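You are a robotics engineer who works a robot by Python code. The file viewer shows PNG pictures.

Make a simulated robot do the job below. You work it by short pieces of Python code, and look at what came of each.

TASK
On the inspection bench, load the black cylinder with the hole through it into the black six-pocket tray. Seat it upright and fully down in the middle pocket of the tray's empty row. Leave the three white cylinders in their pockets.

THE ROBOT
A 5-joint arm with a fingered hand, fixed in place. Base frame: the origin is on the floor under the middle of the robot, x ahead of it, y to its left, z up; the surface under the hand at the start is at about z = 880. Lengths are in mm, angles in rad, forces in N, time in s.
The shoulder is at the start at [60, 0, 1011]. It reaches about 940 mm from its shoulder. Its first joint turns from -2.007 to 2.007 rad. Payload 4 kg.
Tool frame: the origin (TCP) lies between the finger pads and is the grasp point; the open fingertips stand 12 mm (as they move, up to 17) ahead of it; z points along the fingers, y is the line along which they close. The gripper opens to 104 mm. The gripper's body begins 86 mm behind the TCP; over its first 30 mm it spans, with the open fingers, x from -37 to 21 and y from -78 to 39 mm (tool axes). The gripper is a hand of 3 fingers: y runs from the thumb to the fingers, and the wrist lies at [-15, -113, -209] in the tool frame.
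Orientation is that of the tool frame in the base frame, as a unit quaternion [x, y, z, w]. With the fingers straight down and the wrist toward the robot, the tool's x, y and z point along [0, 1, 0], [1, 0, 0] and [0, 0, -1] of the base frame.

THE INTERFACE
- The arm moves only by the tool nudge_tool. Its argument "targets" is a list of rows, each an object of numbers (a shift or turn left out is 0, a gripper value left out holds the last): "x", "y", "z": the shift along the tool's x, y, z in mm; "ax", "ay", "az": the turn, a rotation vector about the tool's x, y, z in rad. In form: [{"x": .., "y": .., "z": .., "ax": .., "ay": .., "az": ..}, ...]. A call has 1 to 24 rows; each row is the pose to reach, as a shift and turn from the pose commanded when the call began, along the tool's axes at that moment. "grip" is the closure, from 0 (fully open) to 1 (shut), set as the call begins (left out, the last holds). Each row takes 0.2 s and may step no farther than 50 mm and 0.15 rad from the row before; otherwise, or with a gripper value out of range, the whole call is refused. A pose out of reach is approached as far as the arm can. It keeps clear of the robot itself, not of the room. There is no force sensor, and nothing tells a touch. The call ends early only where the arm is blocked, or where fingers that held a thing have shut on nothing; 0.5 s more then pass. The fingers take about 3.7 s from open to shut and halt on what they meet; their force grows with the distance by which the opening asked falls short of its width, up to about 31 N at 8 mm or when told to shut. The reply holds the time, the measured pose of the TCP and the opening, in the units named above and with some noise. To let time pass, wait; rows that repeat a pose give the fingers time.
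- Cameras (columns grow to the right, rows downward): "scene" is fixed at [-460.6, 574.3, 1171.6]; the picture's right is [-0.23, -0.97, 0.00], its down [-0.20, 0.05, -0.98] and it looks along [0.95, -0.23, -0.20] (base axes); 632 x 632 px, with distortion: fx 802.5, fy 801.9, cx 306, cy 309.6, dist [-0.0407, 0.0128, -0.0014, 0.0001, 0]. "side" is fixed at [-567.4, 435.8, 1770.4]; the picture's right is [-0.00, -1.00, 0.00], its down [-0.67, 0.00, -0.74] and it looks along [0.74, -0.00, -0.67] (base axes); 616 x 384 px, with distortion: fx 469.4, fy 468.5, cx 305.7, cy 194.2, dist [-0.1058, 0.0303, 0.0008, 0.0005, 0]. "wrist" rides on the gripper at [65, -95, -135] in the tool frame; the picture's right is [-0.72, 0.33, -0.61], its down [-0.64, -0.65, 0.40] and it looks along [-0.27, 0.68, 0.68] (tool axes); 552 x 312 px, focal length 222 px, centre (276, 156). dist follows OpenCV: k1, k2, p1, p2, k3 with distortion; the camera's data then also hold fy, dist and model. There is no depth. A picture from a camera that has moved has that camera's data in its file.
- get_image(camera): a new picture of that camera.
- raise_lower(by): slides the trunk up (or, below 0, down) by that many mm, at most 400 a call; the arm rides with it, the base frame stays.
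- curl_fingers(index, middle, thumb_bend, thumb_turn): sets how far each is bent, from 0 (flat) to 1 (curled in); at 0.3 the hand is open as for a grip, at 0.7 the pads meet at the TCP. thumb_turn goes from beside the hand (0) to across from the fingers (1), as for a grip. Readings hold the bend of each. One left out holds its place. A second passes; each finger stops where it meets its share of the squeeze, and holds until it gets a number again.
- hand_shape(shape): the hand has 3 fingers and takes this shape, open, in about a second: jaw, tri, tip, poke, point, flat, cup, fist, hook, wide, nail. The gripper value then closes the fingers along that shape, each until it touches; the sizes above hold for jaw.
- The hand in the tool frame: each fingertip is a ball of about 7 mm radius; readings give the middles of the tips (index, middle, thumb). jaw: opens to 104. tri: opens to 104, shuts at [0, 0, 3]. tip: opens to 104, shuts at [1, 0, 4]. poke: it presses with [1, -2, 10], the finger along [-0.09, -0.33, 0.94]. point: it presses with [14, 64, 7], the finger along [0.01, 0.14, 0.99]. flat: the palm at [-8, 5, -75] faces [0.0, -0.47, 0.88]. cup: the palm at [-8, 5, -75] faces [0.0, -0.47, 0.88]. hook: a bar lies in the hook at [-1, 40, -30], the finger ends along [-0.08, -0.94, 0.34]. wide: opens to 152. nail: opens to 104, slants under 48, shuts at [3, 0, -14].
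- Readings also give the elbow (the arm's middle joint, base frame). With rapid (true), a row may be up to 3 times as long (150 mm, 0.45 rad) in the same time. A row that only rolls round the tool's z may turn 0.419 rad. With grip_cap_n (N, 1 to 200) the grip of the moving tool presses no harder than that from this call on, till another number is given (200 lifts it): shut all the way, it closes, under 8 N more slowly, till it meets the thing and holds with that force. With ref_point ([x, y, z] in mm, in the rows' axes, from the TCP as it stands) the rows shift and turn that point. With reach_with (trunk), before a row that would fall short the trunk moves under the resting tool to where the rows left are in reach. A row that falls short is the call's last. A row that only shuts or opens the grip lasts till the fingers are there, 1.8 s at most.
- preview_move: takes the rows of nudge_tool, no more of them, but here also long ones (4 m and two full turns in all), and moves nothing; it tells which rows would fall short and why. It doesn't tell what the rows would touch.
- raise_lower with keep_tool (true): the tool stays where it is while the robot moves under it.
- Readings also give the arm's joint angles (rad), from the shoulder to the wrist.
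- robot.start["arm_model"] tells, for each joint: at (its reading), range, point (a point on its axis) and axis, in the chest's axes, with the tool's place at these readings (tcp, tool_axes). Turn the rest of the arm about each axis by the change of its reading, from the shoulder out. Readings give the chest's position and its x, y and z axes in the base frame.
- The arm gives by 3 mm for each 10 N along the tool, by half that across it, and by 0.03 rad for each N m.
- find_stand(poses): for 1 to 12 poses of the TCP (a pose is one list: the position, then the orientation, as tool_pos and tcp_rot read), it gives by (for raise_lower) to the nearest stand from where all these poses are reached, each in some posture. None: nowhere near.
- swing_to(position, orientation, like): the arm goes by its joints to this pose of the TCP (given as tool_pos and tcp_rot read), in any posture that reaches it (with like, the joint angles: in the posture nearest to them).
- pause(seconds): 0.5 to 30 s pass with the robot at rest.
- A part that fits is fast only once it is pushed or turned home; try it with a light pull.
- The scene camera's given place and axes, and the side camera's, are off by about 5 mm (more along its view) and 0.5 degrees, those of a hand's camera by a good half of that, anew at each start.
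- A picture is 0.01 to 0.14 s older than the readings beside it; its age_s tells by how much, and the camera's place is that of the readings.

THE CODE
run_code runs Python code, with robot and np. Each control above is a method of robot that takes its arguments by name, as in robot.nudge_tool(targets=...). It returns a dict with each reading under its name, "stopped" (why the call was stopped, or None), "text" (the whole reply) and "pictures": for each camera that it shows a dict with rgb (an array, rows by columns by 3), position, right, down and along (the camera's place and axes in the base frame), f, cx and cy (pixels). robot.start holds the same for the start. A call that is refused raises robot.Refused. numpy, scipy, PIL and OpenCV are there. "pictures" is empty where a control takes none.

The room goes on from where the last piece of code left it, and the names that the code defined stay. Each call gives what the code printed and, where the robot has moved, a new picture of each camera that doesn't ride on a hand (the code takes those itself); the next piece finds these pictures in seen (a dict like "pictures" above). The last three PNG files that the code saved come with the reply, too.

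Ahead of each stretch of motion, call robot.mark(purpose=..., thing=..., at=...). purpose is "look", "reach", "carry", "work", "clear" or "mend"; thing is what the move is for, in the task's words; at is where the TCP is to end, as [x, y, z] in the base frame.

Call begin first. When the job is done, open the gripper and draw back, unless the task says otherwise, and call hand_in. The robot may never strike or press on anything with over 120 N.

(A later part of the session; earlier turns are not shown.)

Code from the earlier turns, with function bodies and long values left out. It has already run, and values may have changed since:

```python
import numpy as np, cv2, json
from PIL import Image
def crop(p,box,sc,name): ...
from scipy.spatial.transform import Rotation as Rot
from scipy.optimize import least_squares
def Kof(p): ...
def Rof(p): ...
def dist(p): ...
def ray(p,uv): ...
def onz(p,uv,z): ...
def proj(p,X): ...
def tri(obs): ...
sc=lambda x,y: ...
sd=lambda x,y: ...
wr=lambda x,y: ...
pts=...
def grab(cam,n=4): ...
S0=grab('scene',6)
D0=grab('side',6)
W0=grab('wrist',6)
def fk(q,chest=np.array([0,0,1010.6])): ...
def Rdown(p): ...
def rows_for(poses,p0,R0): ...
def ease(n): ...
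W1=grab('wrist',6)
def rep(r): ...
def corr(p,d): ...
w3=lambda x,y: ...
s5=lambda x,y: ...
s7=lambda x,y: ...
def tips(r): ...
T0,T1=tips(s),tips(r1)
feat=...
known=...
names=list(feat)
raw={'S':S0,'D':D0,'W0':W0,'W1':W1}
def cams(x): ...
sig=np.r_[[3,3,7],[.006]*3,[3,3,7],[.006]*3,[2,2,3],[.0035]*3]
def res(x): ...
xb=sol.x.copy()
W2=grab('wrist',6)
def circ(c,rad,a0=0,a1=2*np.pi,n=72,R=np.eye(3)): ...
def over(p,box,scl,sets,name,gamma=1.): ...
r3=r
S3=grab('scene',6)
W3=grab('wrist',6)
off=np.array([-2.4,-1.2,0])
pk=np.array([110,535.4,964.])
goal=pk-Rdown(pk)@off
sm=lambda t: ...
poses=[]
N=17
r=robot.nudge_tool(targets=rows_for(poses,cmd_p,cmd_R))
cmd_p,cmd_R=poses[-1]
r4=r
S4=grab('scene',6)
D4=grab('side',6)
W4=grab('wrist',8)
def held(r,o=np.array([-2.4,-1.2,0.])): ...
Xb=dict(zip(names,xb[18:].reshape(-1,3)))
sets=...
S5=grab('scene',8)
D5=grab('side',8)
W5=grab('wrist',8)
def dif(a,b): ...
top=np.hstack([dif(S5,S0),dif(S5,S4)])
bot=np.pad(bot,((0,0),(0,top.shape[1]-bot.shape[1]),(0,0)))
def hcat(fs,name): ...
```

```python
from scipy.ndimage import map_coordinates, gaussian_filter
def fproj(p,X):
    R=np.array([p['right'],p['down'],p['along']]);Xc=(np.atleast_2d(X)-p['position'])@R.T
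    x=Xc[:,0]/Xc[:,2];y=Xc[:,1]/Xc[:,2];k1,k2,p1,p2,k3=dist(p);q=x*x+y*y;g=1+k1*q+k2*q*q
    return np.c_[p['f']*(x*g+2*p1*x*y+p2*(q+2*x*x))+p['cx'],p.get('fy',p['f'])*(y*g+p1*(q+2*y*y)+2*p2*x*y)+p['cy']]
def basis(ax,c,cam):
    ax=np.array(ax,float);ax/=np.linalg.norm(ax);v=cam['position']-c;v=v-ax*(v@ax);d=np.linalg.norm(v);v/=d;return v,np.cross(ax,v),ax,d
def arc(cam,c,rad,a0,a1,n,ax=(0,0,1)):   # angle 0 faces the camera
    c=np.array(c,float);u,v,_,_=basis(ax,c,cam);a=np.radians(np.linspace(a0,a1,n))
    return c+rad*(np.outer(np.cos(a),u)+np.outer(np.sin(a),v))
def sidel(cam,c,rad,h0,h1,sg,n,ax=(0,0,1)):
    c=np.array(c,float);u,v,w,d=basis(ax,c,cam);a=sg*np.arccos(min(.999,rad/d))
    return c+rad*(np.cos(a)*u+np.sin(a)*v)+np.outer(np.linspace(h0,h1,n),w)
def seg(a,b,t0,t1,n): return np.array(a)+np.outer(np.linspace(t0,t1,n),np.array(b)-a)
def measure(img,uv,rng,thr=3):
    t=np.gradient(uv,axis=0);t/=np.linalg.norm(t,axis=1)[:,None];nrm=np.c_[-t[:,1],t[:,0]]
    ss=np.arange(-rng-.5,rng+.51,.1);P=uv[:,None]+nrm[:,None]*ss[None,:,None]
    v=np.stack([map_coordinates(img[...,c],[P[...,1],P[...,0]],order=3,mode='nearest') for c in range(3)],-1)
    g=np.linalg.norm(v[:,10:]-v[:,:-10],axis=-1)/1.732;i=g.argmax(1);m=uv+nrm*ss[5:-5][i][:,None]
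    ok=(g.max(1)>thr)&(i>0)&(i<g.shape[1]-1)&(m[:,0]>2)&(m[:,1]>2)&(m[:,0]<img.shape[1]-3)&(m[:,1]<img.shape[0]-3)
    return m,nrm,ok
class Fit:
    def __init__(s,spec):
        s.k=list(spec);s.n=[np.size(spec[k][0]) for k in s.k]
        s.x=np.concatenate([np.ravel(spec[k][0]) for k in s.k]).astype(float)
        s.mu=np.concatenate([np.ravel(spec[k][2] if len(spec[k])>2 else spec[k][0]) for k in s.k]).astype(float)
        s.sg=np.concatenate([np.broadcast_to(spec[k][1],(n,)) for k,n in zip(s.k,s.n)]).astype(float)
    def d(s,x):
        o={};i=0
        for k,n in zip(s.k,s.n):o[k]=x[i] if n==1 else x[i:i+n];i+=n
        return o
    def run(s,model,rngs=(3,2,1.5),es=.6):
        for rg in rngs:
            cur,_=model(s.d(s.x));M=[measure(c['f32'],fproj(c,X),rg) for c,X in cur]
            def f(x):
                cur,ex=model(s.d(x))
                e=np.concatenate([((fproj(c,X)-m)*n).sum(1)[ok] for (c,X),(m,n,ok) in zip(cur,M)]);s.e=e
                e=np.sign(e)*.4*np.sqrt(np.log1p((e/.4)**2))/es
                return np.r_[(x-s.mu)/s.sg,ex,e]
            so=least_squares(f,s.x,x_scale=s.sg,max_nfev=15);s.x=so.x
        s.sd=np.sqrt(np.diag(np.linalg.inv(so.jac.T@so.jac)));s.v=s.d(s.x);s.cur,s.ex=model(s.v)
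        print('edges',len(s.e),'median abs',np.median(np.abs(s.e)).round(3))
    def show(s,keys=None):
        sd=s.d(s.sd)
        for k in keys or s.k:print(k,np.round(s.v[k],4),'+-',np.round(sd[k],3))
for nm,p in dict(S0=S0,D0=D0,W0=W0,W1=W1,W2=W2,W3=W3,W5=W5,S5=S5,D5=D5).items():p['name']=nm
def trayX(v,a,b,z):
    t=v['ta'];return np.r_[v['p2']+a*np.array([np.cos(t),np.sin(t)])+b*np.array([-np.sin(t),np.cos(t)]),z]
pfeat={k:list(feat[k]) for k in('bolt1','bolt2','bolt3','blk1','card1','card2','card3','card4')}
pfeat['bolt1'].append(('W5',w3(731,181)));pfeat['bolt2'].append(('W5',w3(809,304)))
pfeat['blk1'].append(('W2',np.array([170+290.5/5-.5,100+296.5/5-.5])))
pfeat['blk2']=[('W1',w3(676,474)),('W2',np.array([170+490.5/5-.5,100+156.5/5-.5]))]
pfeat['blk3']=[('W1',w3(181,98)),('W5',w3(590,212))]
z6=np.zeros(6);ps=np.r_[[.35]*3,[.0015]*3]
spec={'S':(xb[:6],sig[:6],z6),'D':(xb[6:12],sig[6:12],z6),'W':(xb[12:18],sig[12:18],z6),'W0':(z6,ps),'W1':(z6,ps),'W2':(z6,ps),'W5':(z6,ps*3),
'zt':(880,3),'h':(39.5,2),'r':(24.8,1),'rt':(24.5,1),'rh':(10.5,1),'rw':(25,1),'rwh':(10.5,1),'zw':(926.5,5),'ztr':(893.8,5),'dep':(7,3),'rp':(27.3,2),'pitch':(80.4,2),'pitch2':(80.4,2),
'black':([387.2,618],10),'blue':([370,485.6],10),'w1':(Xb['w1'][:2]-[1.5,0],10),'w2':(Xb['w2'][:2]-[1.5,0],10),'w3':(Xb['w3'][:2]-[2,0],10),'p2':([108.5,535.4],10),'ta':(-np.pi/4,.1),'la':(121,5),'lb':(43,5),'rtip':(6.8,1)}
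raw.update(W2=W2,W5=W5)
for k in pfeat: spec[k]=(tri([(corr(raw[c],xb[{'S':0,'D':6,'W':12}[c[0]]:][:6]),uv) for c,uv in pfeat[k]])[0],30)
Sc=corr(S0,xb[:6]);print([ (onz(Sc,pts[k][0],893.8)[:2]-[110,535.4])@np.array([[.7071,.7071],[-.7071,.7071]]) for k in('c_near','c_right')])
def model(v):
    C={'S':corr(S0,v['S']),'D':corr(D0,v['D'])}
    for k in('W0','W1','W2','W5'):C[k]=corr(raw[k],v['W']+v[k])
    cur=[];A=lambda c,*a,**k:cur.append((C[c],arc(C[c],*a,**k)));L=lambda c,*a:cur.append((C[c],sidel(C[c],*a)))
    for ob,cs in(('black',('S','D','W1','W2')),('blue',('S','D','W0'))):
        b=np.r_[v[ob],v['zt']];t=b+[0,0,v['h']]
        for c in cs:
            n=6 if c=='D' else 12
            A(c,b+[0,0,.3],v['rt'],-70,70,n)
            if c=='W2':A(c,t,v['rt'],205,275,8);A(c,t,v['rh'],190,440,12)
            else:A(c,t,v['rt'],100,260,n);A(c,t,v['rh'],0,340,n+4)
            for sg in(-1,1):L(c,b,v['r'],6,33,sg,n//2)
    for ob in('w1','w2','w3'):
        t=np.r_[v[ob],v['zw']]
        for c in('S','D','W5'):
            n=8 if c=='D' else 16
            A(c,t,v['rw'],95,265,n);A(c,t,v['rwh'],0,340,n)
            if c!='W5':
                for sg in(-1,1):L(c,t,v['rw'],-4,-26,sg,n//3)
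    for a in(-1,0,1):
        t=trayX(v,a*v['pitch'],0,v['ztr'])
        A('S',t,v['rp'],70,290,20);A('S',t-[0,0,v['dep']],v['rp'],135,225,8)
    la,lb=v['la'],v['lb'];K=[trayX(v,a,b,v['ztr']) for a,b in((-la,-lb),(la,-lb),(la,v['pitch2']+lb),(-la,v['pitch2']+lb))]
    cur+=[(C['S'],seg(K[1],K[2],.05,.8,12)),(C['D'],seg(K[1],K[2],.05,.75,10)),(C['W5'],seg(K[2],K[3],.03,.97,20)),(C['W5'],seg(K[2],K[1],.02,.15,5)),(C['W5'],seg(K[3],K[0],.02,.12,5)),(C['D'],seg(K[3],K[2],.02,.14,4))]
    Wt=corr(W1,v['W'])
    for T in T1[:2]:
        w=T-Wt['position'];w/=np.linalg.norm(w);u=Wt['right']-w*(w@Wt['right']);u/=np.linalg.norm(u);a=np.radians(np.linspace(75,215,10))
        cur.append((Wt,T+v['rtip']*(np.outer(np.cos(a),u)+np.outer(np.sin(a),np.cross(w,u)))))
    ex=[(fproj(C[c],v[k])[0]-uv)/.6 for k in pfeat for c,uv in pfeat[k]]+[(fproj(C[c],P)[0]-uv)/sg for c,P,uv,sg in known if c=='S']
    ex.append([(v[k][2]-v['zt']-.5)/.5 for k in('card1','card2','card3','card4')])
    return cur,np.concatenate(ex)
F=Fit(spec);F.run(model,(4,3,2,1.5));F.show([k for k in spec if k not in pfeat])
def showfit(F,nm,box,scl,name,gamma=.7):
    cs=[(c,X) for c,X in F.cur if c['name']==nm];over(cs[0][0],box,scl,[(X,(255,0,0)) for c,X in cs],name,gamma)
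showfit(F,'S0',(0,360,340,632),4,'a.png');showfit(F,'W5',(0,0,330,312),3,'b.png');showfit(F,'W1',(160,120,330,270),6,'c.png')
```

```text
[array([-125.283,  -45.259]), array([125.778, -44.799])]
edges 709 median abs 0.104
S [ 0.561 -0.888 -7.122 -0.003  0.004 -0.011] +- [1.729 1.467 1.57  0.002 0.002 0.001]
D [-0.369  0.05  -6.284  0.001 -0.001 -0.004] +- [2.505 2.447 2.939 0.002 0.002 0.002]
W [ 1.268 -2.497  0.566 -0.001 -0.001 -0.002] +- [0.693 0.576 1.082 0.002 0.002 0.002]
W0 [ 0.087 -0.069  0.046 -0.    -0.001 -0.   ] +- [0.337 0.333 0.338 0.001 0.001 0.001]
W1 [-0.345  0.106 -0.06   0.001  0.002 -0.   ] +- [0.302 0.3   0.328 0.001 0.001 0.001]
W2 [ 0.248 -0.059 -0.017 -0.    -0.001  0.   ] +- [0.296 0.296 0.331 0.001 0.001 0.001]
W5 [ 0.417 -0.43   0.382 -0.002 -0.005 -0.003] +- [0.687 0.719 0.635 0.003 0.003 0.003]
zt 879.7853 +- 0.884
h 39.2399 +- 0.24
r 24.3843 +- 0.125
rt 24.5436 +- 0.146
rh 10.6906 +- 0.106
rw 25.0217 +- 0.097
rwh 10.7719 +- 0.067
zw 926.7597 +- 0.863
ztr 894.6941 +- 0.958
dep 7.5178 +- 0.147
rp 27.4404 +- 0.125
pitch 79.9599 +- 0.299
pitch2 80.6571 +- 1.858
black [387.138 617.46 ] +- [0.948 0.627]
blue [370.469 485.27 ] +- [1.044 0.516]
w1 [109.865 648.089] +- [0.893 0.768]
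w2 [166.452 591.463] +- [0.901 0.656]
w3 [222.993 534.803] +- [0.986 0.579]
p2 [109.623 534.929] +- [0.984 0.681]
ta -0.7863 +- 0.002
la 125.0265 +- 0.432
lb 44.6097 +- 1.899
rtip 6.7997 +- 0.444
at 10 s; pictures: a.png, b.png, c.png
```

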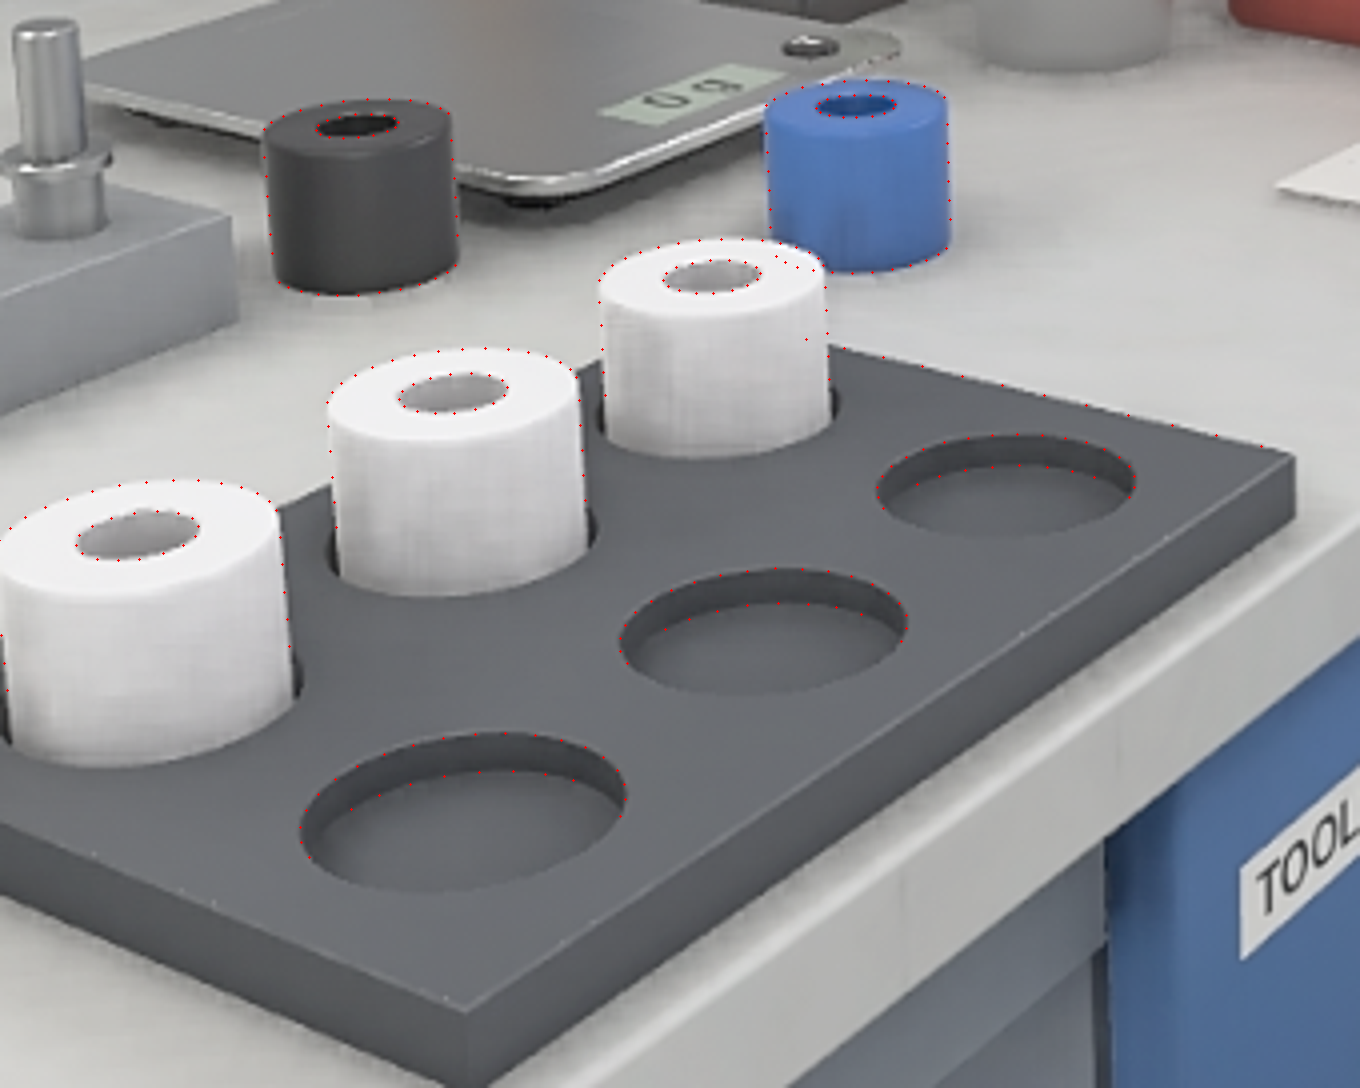

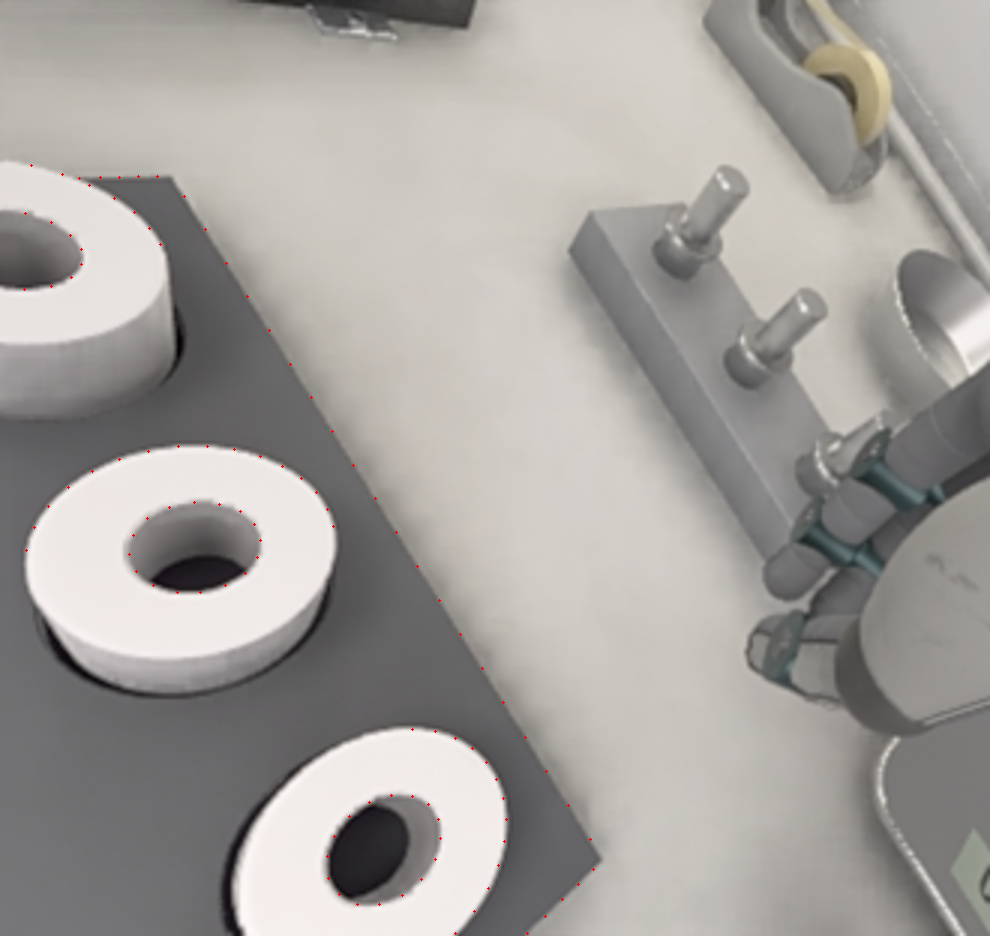

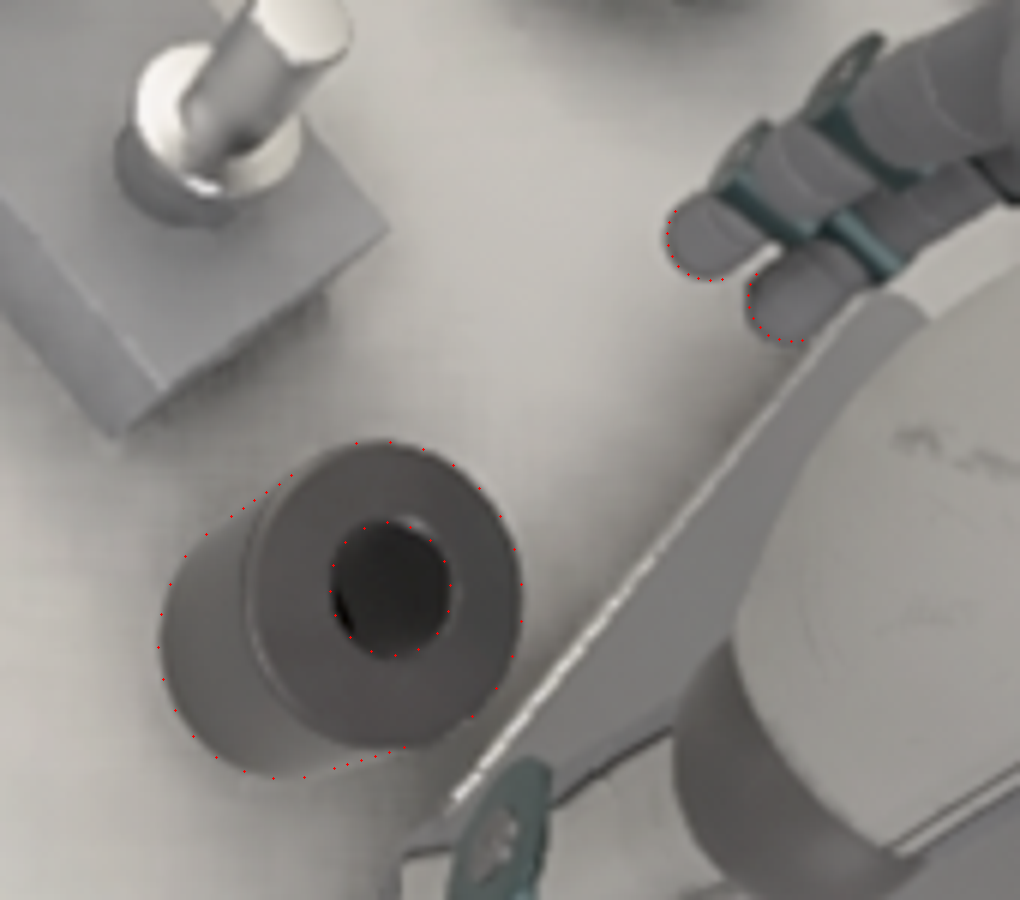

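```python
V=F.v
cS=lambda p:corr(p,V['S']);cD=lambda p:corr(p,V['D']);cW=lambda p:corr(p,V['W'])
def axis_of(t): return np.r_[t,np.sqrt(1-t@t)]
th=np.radians(29);u=np.array([.7071,-.7071,0]);ax0=u*np.sin(th)+[0,0,np.cos(th)]
top,_=tri([(cS(S5),np.array([220+398/7-.5,390+196/7-.5])),(cD(D5),np.array([275+390/14-.5,210+287/14-.5]))]);print(top,_)
def m2(v):
    a=axis_of(v['t']);c=v['c'];t=c+a*19.65;b=c-a*19.65;cur=[]
    k=cS(S5);cur+=[(k,arc(k,t,24.5,-70,70,16,a)),(k,sidel(k,c,24.5,-15,16,1,12,a)),(k,sidel(k,c,24.5,-15,16,-1,12,a))]
    k=cD(D5);cur+=[(k,arc(k,t,24.5,100,260,10,a)),(k,arc(k,t,10.7,0,340,10,a)),(k,sidel(k,c,24.5,-12,16,1,8,a)),(k,sidel(k,c,24.5,-12,16,-1,8,a))]
    return cur,[]
G=Fit({'c':(top-ax0*19.7,10),'t':(ax0[:2],.2)});G.run(m2,(4,3,2,1.5));G.show()
cc=G.v['c'];ca=axis_of(G.v['t']);print('tilt',np.degrees(np.arccos(ca[2])))
dn=np.array([0,0,-1.])+ca*ca[2];dn/=np.linalg.norm(dn);print('lowest',cc-ca*19.7+dn*24.6)
e0=trayX(V,125,0,V['ztr']);print('tray edge along axis',(e0-cc)@ca,'edge offset from centre',(e0-cc)@dn, 'along edge',(cc-e0)@[.7071,.7071,0])
showfit(G,'S5',(220,390,330,490),7,'t1.png');showfit(G,'D5',(275,210,325,260),14,'t2.png');hcat(['t1.png','t2.png'],'a.png')
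def ik(p,zdir,q0):
    def f(x):
        pp,R=fk([x[0],x[1],0,x[2],0,x[3],x[4]]);return np.r_[pp-p,300*(R[:,2]-zdir)]
    x=least_squares(f,np.array(q0)[[0,1,3,5,6]]).x;q=[x[0],x[1],0,x[2],0,x[3],x[4]]
    return np.array(q),fk(q)[1],np.abs(f(x)).max()
qg,Rg,e=ik(cc+ca*4,-ca,r4['joint angles']);print(qg,e);print(Rg)
for nm,t in dict(index=[6,48,4],middle=[-11,49,3],thumb=[0,-50,3],index_c=[6,29,4],middle_c=[-11,29,3],thumb_c=[0,-31,3],wrist=[-15,-113,-209],cam=[65,-95,-135]).items():print(nm,cc+ca*4+Rg@t)
# first grasp: where did the cylinder sit in the hand, did the hand shift?
g=lambda p:p['f32'].mean(2)[20:170,60:270].astype(np.float32)
print('shift W2->W3',cv2.phaseCorrelate(g(W2),g(W3),cv2.createHanningWindow((210,150),cv2.CV_32F)))
def m3(v):
    k=corr(W3,V['W']);b=np.r_[v['c'],V['zt']];t=b+[0,0,V['h']]
    return [(k,arc(k,t,10.7,190,440,16)),(k,arc(k,b,24.5,-70,20,12)),(k,sidel(k,b,24.4,5,32,-1,6))],[]
H=Fit({'c':(V['black'],5)});H.run(m3);R3=Rot.from_quat(r3['tcp_rot']).as_matrix();print(R3.T@(np.r_[H.v['c'],899.5]-r3['tool_pos']))
over(S3,(20,300,160,450),6,[],'t1.png',.6);over(S5,(45,240,170,380),6,[],'t2.png',.6);hcat(['t1.png','t2.png'],'b.png')
```

```text
[231.576 442.78  926.081] [array([0.2, 0. ]), array([-0.1, -0. ])]
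edges 74 median abs 0.128
c [224.505 450.063 908.886] +- [1.014 0.215 0.63 ]
t [ 0.36  -0.356] +- [0.02  0.009]
tilt 30.42840650508056
lowest [232.489 442.159 879.441]
tray edge along axis -20.518950021183215 edge offset from centre -6.912024398417955 along edge 21.335247261499827
[-1.139  0.12   0.     2.275  0.     0.117  0.912] 8.526512829121202e-14
[[-0.288  0.887 -0.36 ]
 [ 0.837  0.416  0.356]
 [ 0.466 -0.199 -0.862]]
index [265.373 475.052 902.152]
middle [271.516 460.889 894.895]
thumb [180.494 428.904 919.675]
index_c [248.512 467.148 905.924]
middle_c [253.768 452.568 898.866]
thumb_c [197.355 436.809 915.903]
wrist [ 205.215  314.61  1107.993]
cam [ 171.513  415.396 1077.886]
shift W2->W3 ((0.035464878607641026, -0.05863405759615148), 0.9472515739629298)
edges 34 median abs 0.199
[-1.948 -1.994  8.705]
at 10 s; pictures: a.png, b.png
```

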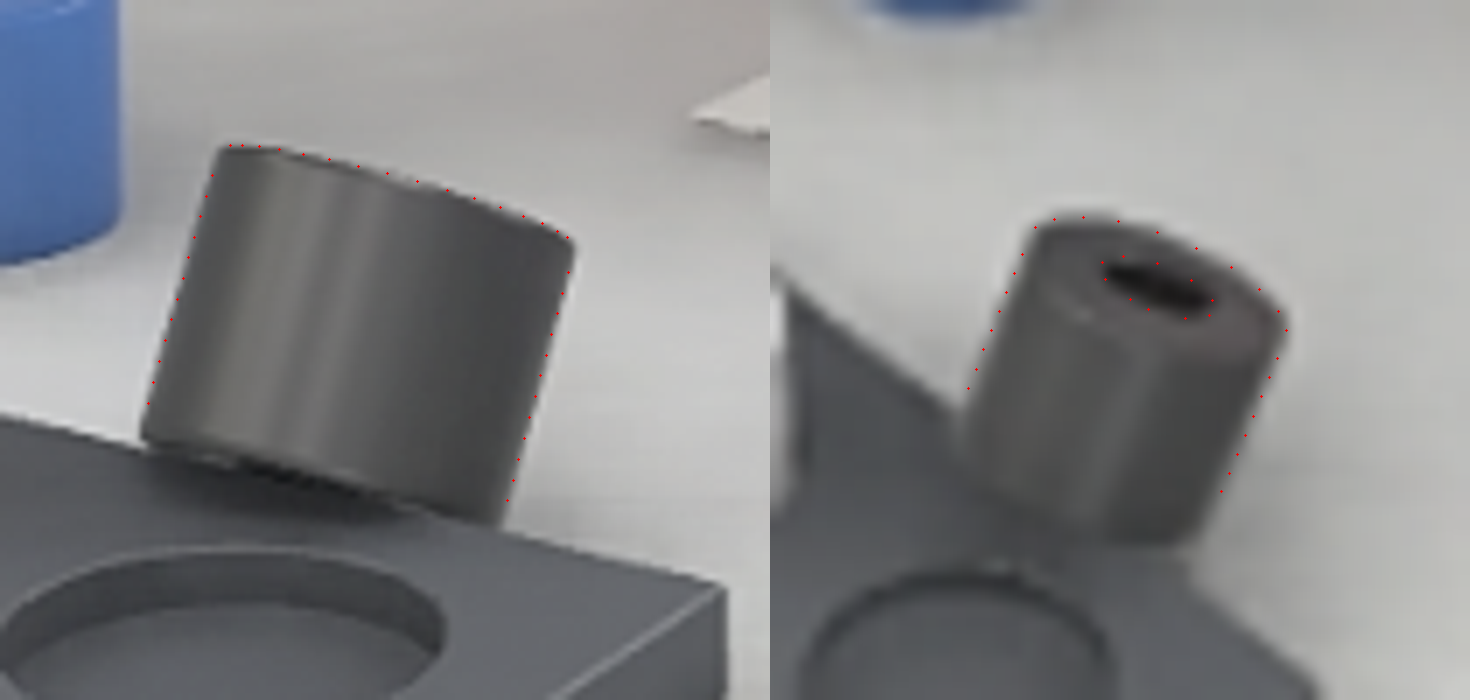

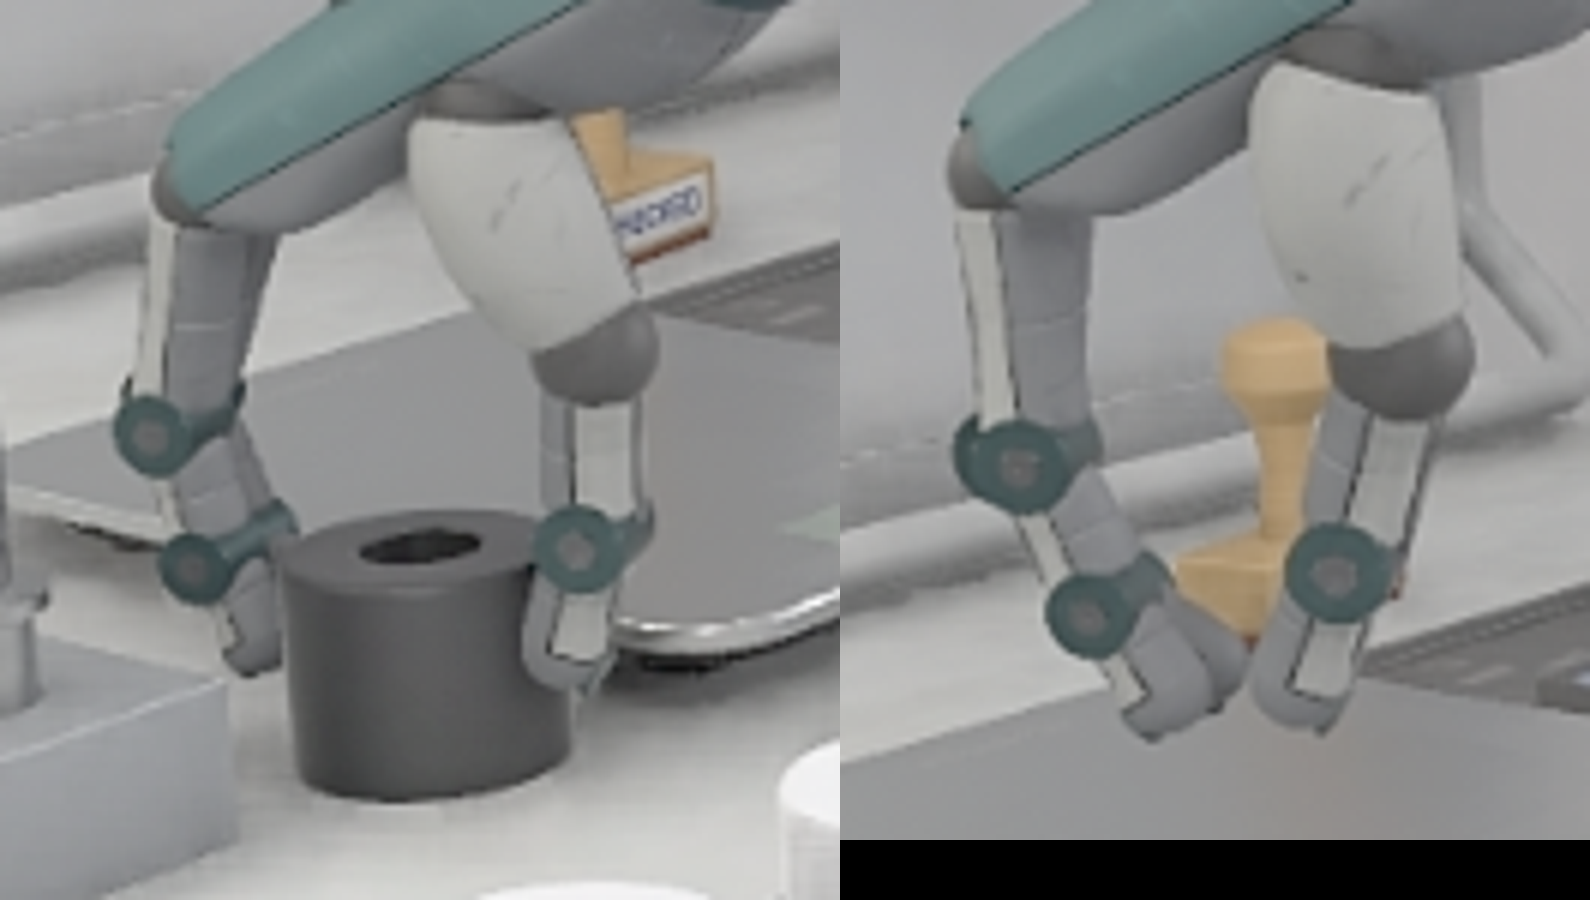

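```python
now_p=np.array(r4['tool_pos']);now_R=Rot.from_quat(r4['tcp_rot']).as_matrix()
hold=np.array([-1.3,-1.5,4.0])     # wanted place of the cylinder's centre in the tool frame
pre=cc-Rg@(hold+[0,0,52])
def zmix(a,b,t):
    ax=np.cross(a,b);n=np.linalg.norm(ax)
    return a if n<1e-9 else Rot.from_rotvec(ax/n*np.arctan2(n,a@b)*t).apply(a)
poses=[];q=np.array(r4['joint angles']);N=13
for t in ease(N):
    p=now_p+(pre-now_p)*t;p[2]=now_p[2]+(pre[2]-now_p[2])*t**4
    q,R,e=ik(p,zmix(now_R[:,2].copy(),-ca,t),q);poses.append((p,R))
rows=rows_for(poses,now_p,now_R)
def cyl_d(P,c,a,r=25,hh=20):
    v=P-c;z=v@a;rr=np.linalg.norm(v-z*a);return np.hypot(max(rr-r,0),max(abs(z)-hh,0))
pp,RR=now_p,now_R
for p,R in poses:
    T=[p+R@t for t in([6,48,4],[-11,49,3],[0,-50,3])]
    print(p.round(1),round(np.linalg.norm(p-pp),1),round(Rot.from_matrix(RR.T@R).magnitude(),3),'min tip z',round(min(t[2] for t in T)),'to black',round(min(cyl_d(t,cc,ca) for t in T)),'to w3',round(min(cyl_d(t,np.r_[V['w3'],907],np.array([0,0,1.])) for t in T)));pp,RR=p,R
print(robot.preview_move(targets=rows)['text'])
```

```text
[290.7 586.5 987.6] 2.8 0.015 min tip z 984 to black 96 to w3 62
[288.6 579.1 987.6] 7.7 0.043 min tip z 984 to black 90 to w3 60
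[285.3 567.8 987.6] 11.7 0.065 min tip z 983 to black 80 to w3 58
[281.1 553.6 987.5] 14.8 0.083 min tip z 983 to black 69 to w3 58
[276.4 537.2 987.2] 17.1 0.096 min tip z 983 to black 58 to w3 59
[271.2 519.5 986.4] 18.4 0.106 min tip z 982 to black 50 to w3 63
[265.9 501.4 984.7] 18.9 0.112 min tip z 978 to black 45 to w3 70
[260.8 483.7 981.5] 18.7 0.115 min tip z 973 to black 43 to w3 70
[256.  467.3 976.8] 17.7 0.113 min tip z 965 to black 42 to w3 69
[251.8 453.1 970.8] 16.0 0.106 min tip z 957 to black 41 to w3 70
[248.5 441.8 964.5] 13.3 0.09 min tip z 948 to black 41 to w3 74
[246.4 434.5 959.5] 9.2 0.064 min tip z 941 to black 41 to w3 78
[245.6 431.8 957.5] 3.4 0.024 min tip z 938 to black 41 to w3 79
every row is in reach
fingertips at the last pose, as now bent (base frame): [[251.0, 442.0, 956.0], [255.0, 427.0, 948.0], [236.0, 430.0, 958.0]]
at 10 s; pictures: scene, side
```

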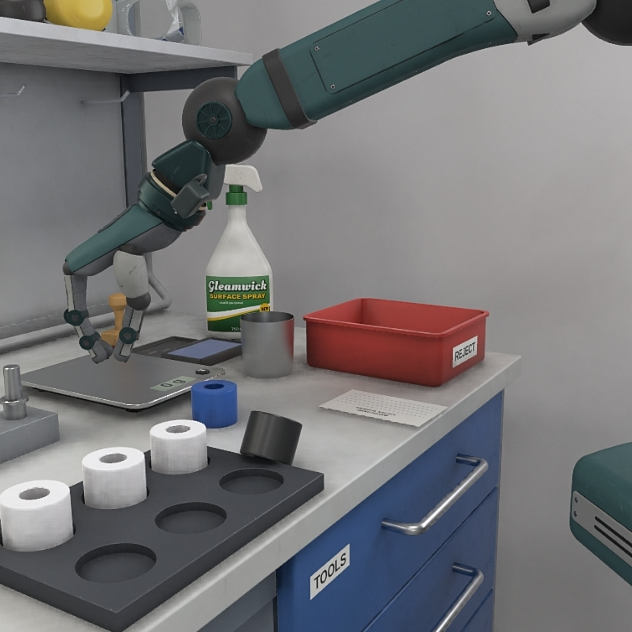

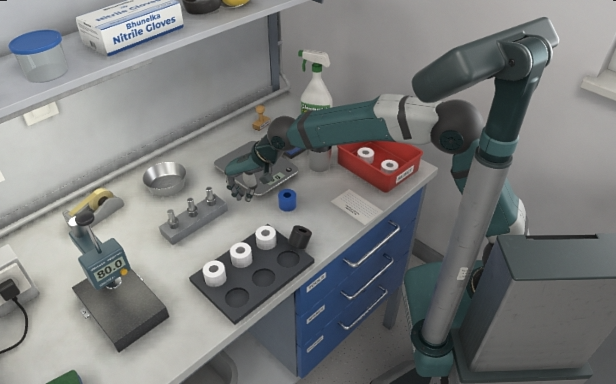

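```python
gp=cc-Rg@hold
robot.mark(purpose='mend',thing='dropped black cylinder leaning on the tray edge',at=[round(float(v),1) for v in gp])
r=robot.nudge_tool(targets=rows,grip=0.33)
cmd_p,cmd_R=poses[-1]
print(r['text']);rep(r);r6=r
S6=grab('scene',6);D6=grab('side',6);W6=grab('wrist',8);W6['name']='W6'
def cylsets(c,a):
    u=np.cross(a,[1,0,0]);u/=np.linalg.norm(u);R=np.c_[u,np.cross(a,u),a]
    return [(circ(c+a*19.65,24.6,R=R),(255,0,0)),(circ(c+a*19.65,10.7,n=30,R=R),(255,0,0)),(circ(c-a*19.65,24.6,R=R),(0,255,0))]
pks=[(circ(trayX(V,a*80,0,V['ztr']),27.45),(0,255,255)) for a in(-1,0,1)]+[(circ(np.r_[V[k],V['zw']],25),(0,0,255)) for k in('w1','w2','w3')]
sets=cylsets(cc,ca)+pks+[(tips(r),(255,255,0))]+cylsets(np.r_[V['blue'],899.4],np.array([0,0,1.]))
over(cW(W6),(40,0,400,312),4,sets,'a.png',.7)
over(cS(S6),(190,310,370,500),6,sets,'b.png',.7)
```

```text
clock: 12.9
tool_pos: [246.0, 432.6, 959.1]
tcp_rot: [0.569, 0.779, 0.041, -0.259]
grip_width: 70.8
shape: jaw
bend: [0.43, 0.43, 0.43, 0.99]
fingertips: [[6.4, 41.8, 4.0], [-11.3, 42.4, 4.4], [0.1, -42.8, 3.2]]
joint angles: [-1.086, 0.016, 0.0, 2.225, 0.0, 0.305, 0.932]
elbow: [80.2, 38.8, 1348.8]
joints allow a turn about the tool's z of: [0.0, 0.0]
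trunk travel left (down, up): [-524.0, 466.0]
chest position: [0.1, 0.5, 1010.6]
chest axes: [[1.0, 0.0, 0.0], [0.0, 1.0, -0.0001], [0.0, 0.0001, 1.0]]
pos err [0.38 0.78 1.62] rot err (tool) [-0.004  0.002 -0.007] z axis [-0.357  0.359 -0.862]
fk [245.4 431.9 958.5] [-0.357  0.359 -0.862]
at 13 s; pictures: scene, side, a.png, b.png
```

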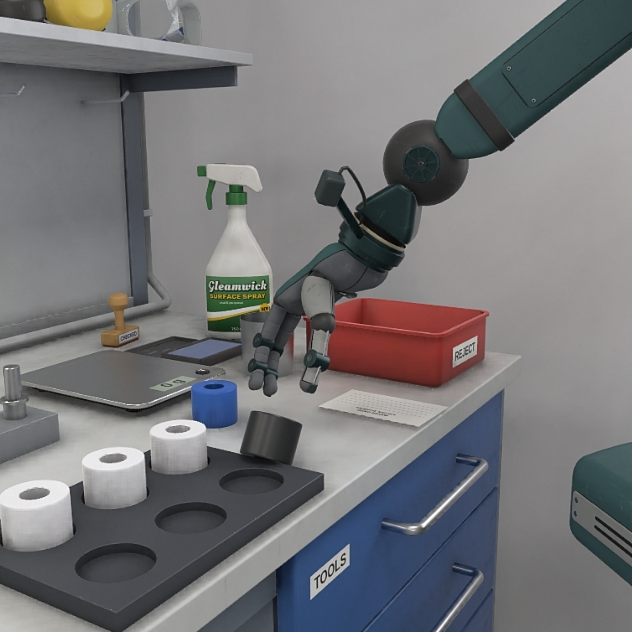

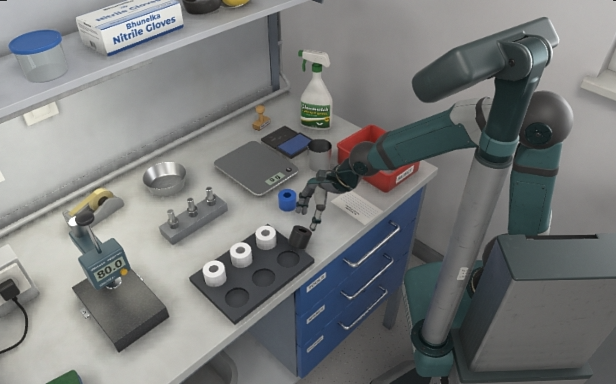

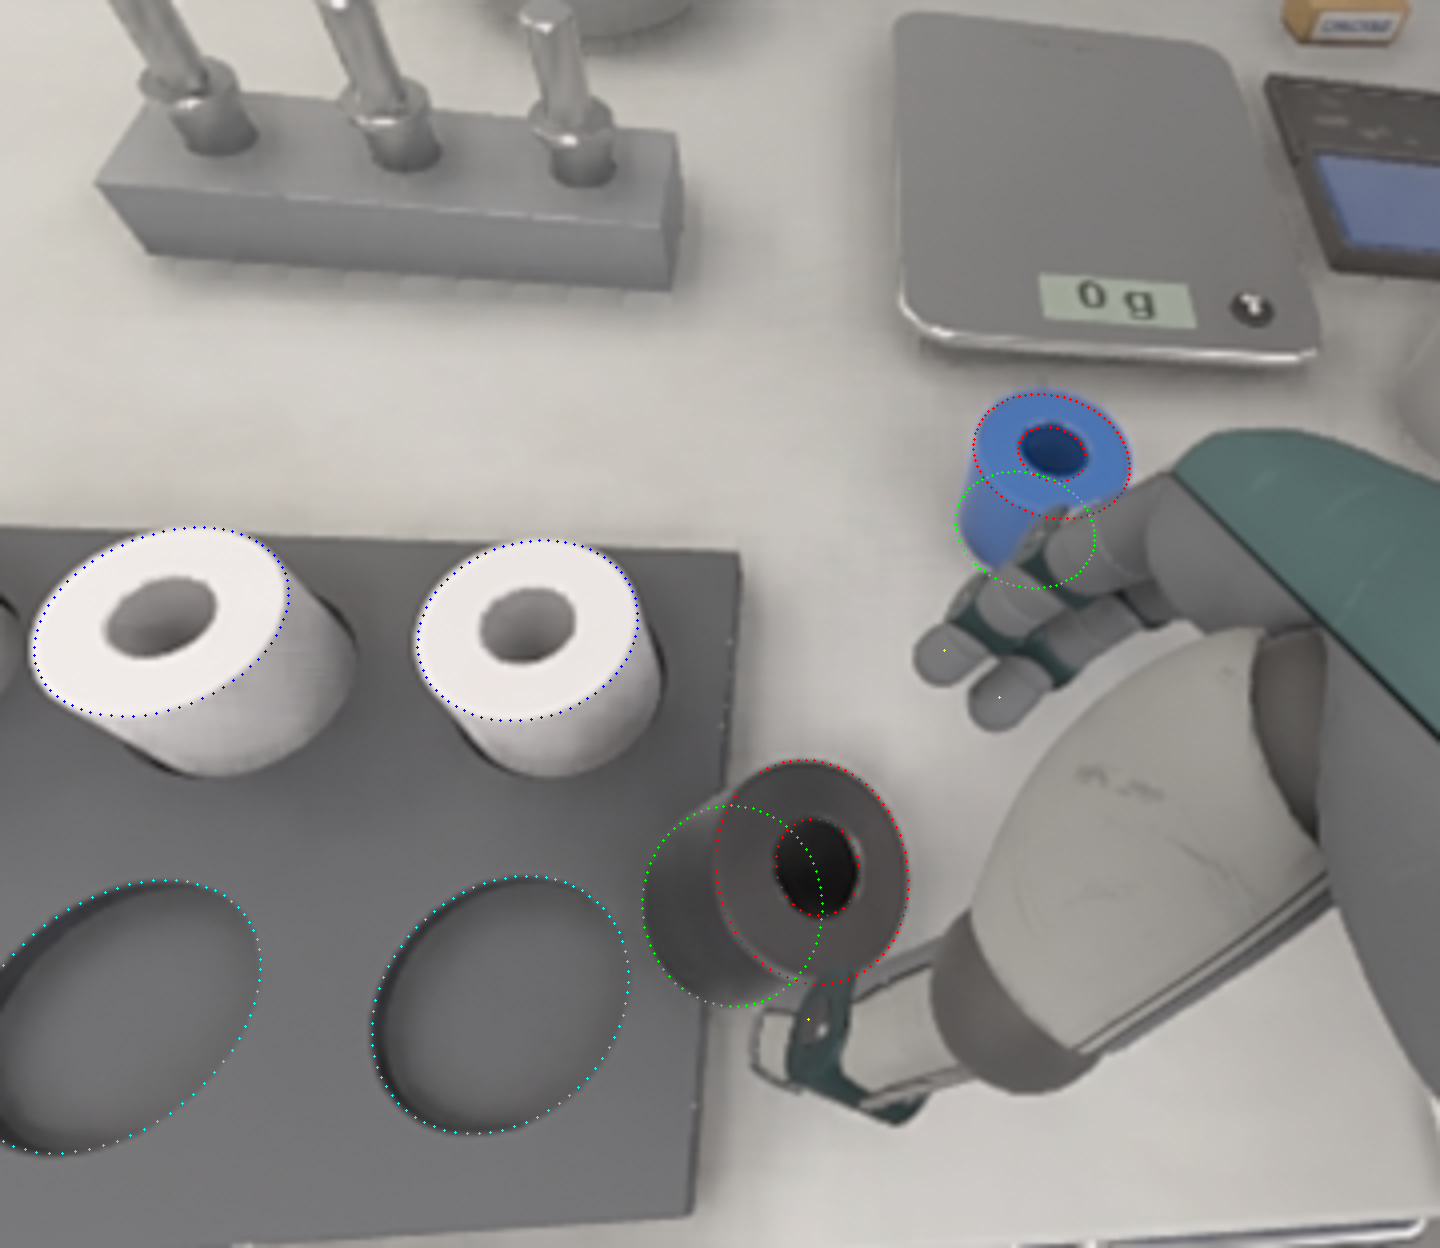

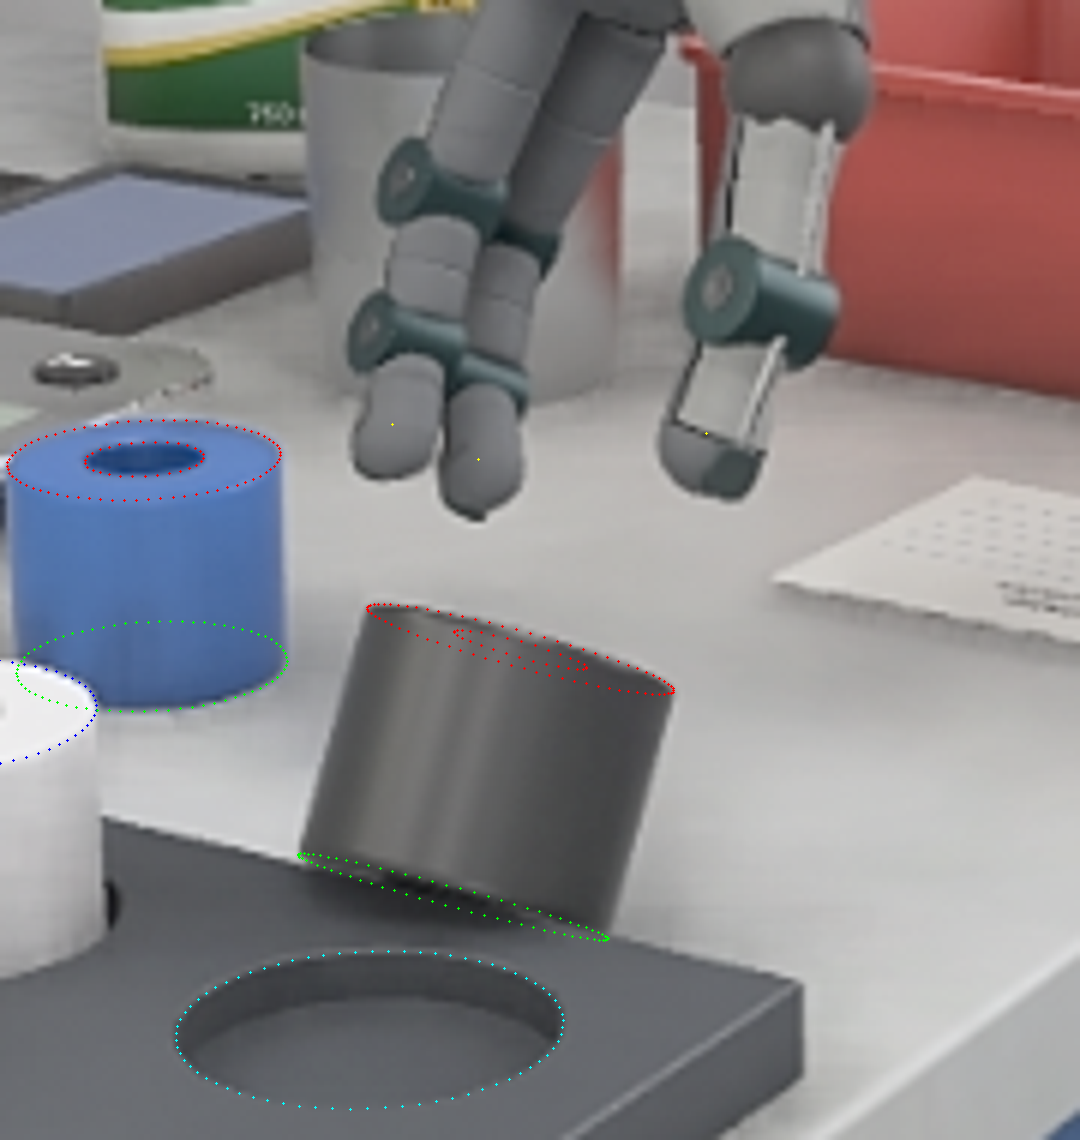

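```python
now_p=np.array(r6['tool_pos']);now_R=Rot.from_quat(r6['tcp_rot']).as_matrix()
print('cyl in tool',now_R.T@(cc-now_p),now_R.T@ca)
hold=np.array([-1.2,-1.0,4.0])
gp=cc-Rg@hold
q,Rg2,e=ik(gp,-ca,r6['joint angles']);gp=cc-Rg2@hold
q,Rnow,e=ik(now_p,now_R[:,2].copy(),r6['joint angles'])
print('model vs reading',Rot.from_matrix(Rnow.T@now_R).as_rotvec())
poses=[]
for t in ease(6):
    p=now_p+(gp-now_p)*t
    q,R,e=ik(p,zmix(now_R[:,2].copy(),-ca,t),q);poses.append((p,R))
robot.mark(purpose='mend',thing='dropped black cylinder leaning on the tray edge',at=[round(float(v),1) for v in gp])
r=robot.nudge_tool(targets=rows_for(poses,now_p,now_R))
cmd_p,cmd_R=poses[-1]
print(r['text']);rep(r);r7=r
S7=grab('scene',6);W7=grab('wrist',8);W7['name']='W7';S7['name']='S7'
R7=Rot.from_quat(r7['tcp_rot']).as_matrix();print('cyl in tool',R7.T@(cc-r7['tool_pos']),R7.T@ca)
sets=cylsets(cc,ca)+pks+[(tips(r),(255,255,0))]
over(cW(W7),(100,90,360,312),5,sets,'a.png',.7)
over(cS(S7),(190,330,370,500),6,sets,'b.png',.7)
```

```text
cyl in tool [-2.818 -1.835 57.246] [ 0.002  0.004 -1.   ]
model vs reading [ 0.     0.    -0.001]
clock: 14.4
tool_pos: [226.5, 449.7, 912.5]
tcp_rot: [0.541, 0.799, 0.043, -0.258]
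grip_width: 70.8
shape: jaw
bend: [0.43, 0.43, 0.43, 0.99]
fingertips: [[6.4, 41.8, 4.0], [-11.3, 42.4, 4.4], [0.1, -42.8, 3.2]]
joint angles: [-1.14, 0.124, 0.0, 2.267, 0.0, 0.133, 0.918]
elbow: [93.7, 73.7, 1343.6]
joints allow a turn about the tool's z of: [0.0, 0.0]
trunk travel left (down, up): [-524.0, 466.0]
chest position: [0.1, 0.6, 1010.6]
chest axes: [[1.0, 0.0, 0.0001], [0.0, 1.0, -0.0002], [-0.0001, 0.0002, 1.0]]
pos err [ 0.01 -0.36 -0.2 ] rot err (tool) [ 0.009 -0.006  0.01 ] z axis [-0.366  0.348 -0.863]
fk [225.3 448.8 911.6] [-0.366  0.349 -0.863]
cyl in tool [-0.792 -0.86   3.975] [-0.006 -0.009 -1.   ]
at 14 s; pictures: scene, side, a.png, b.png
```

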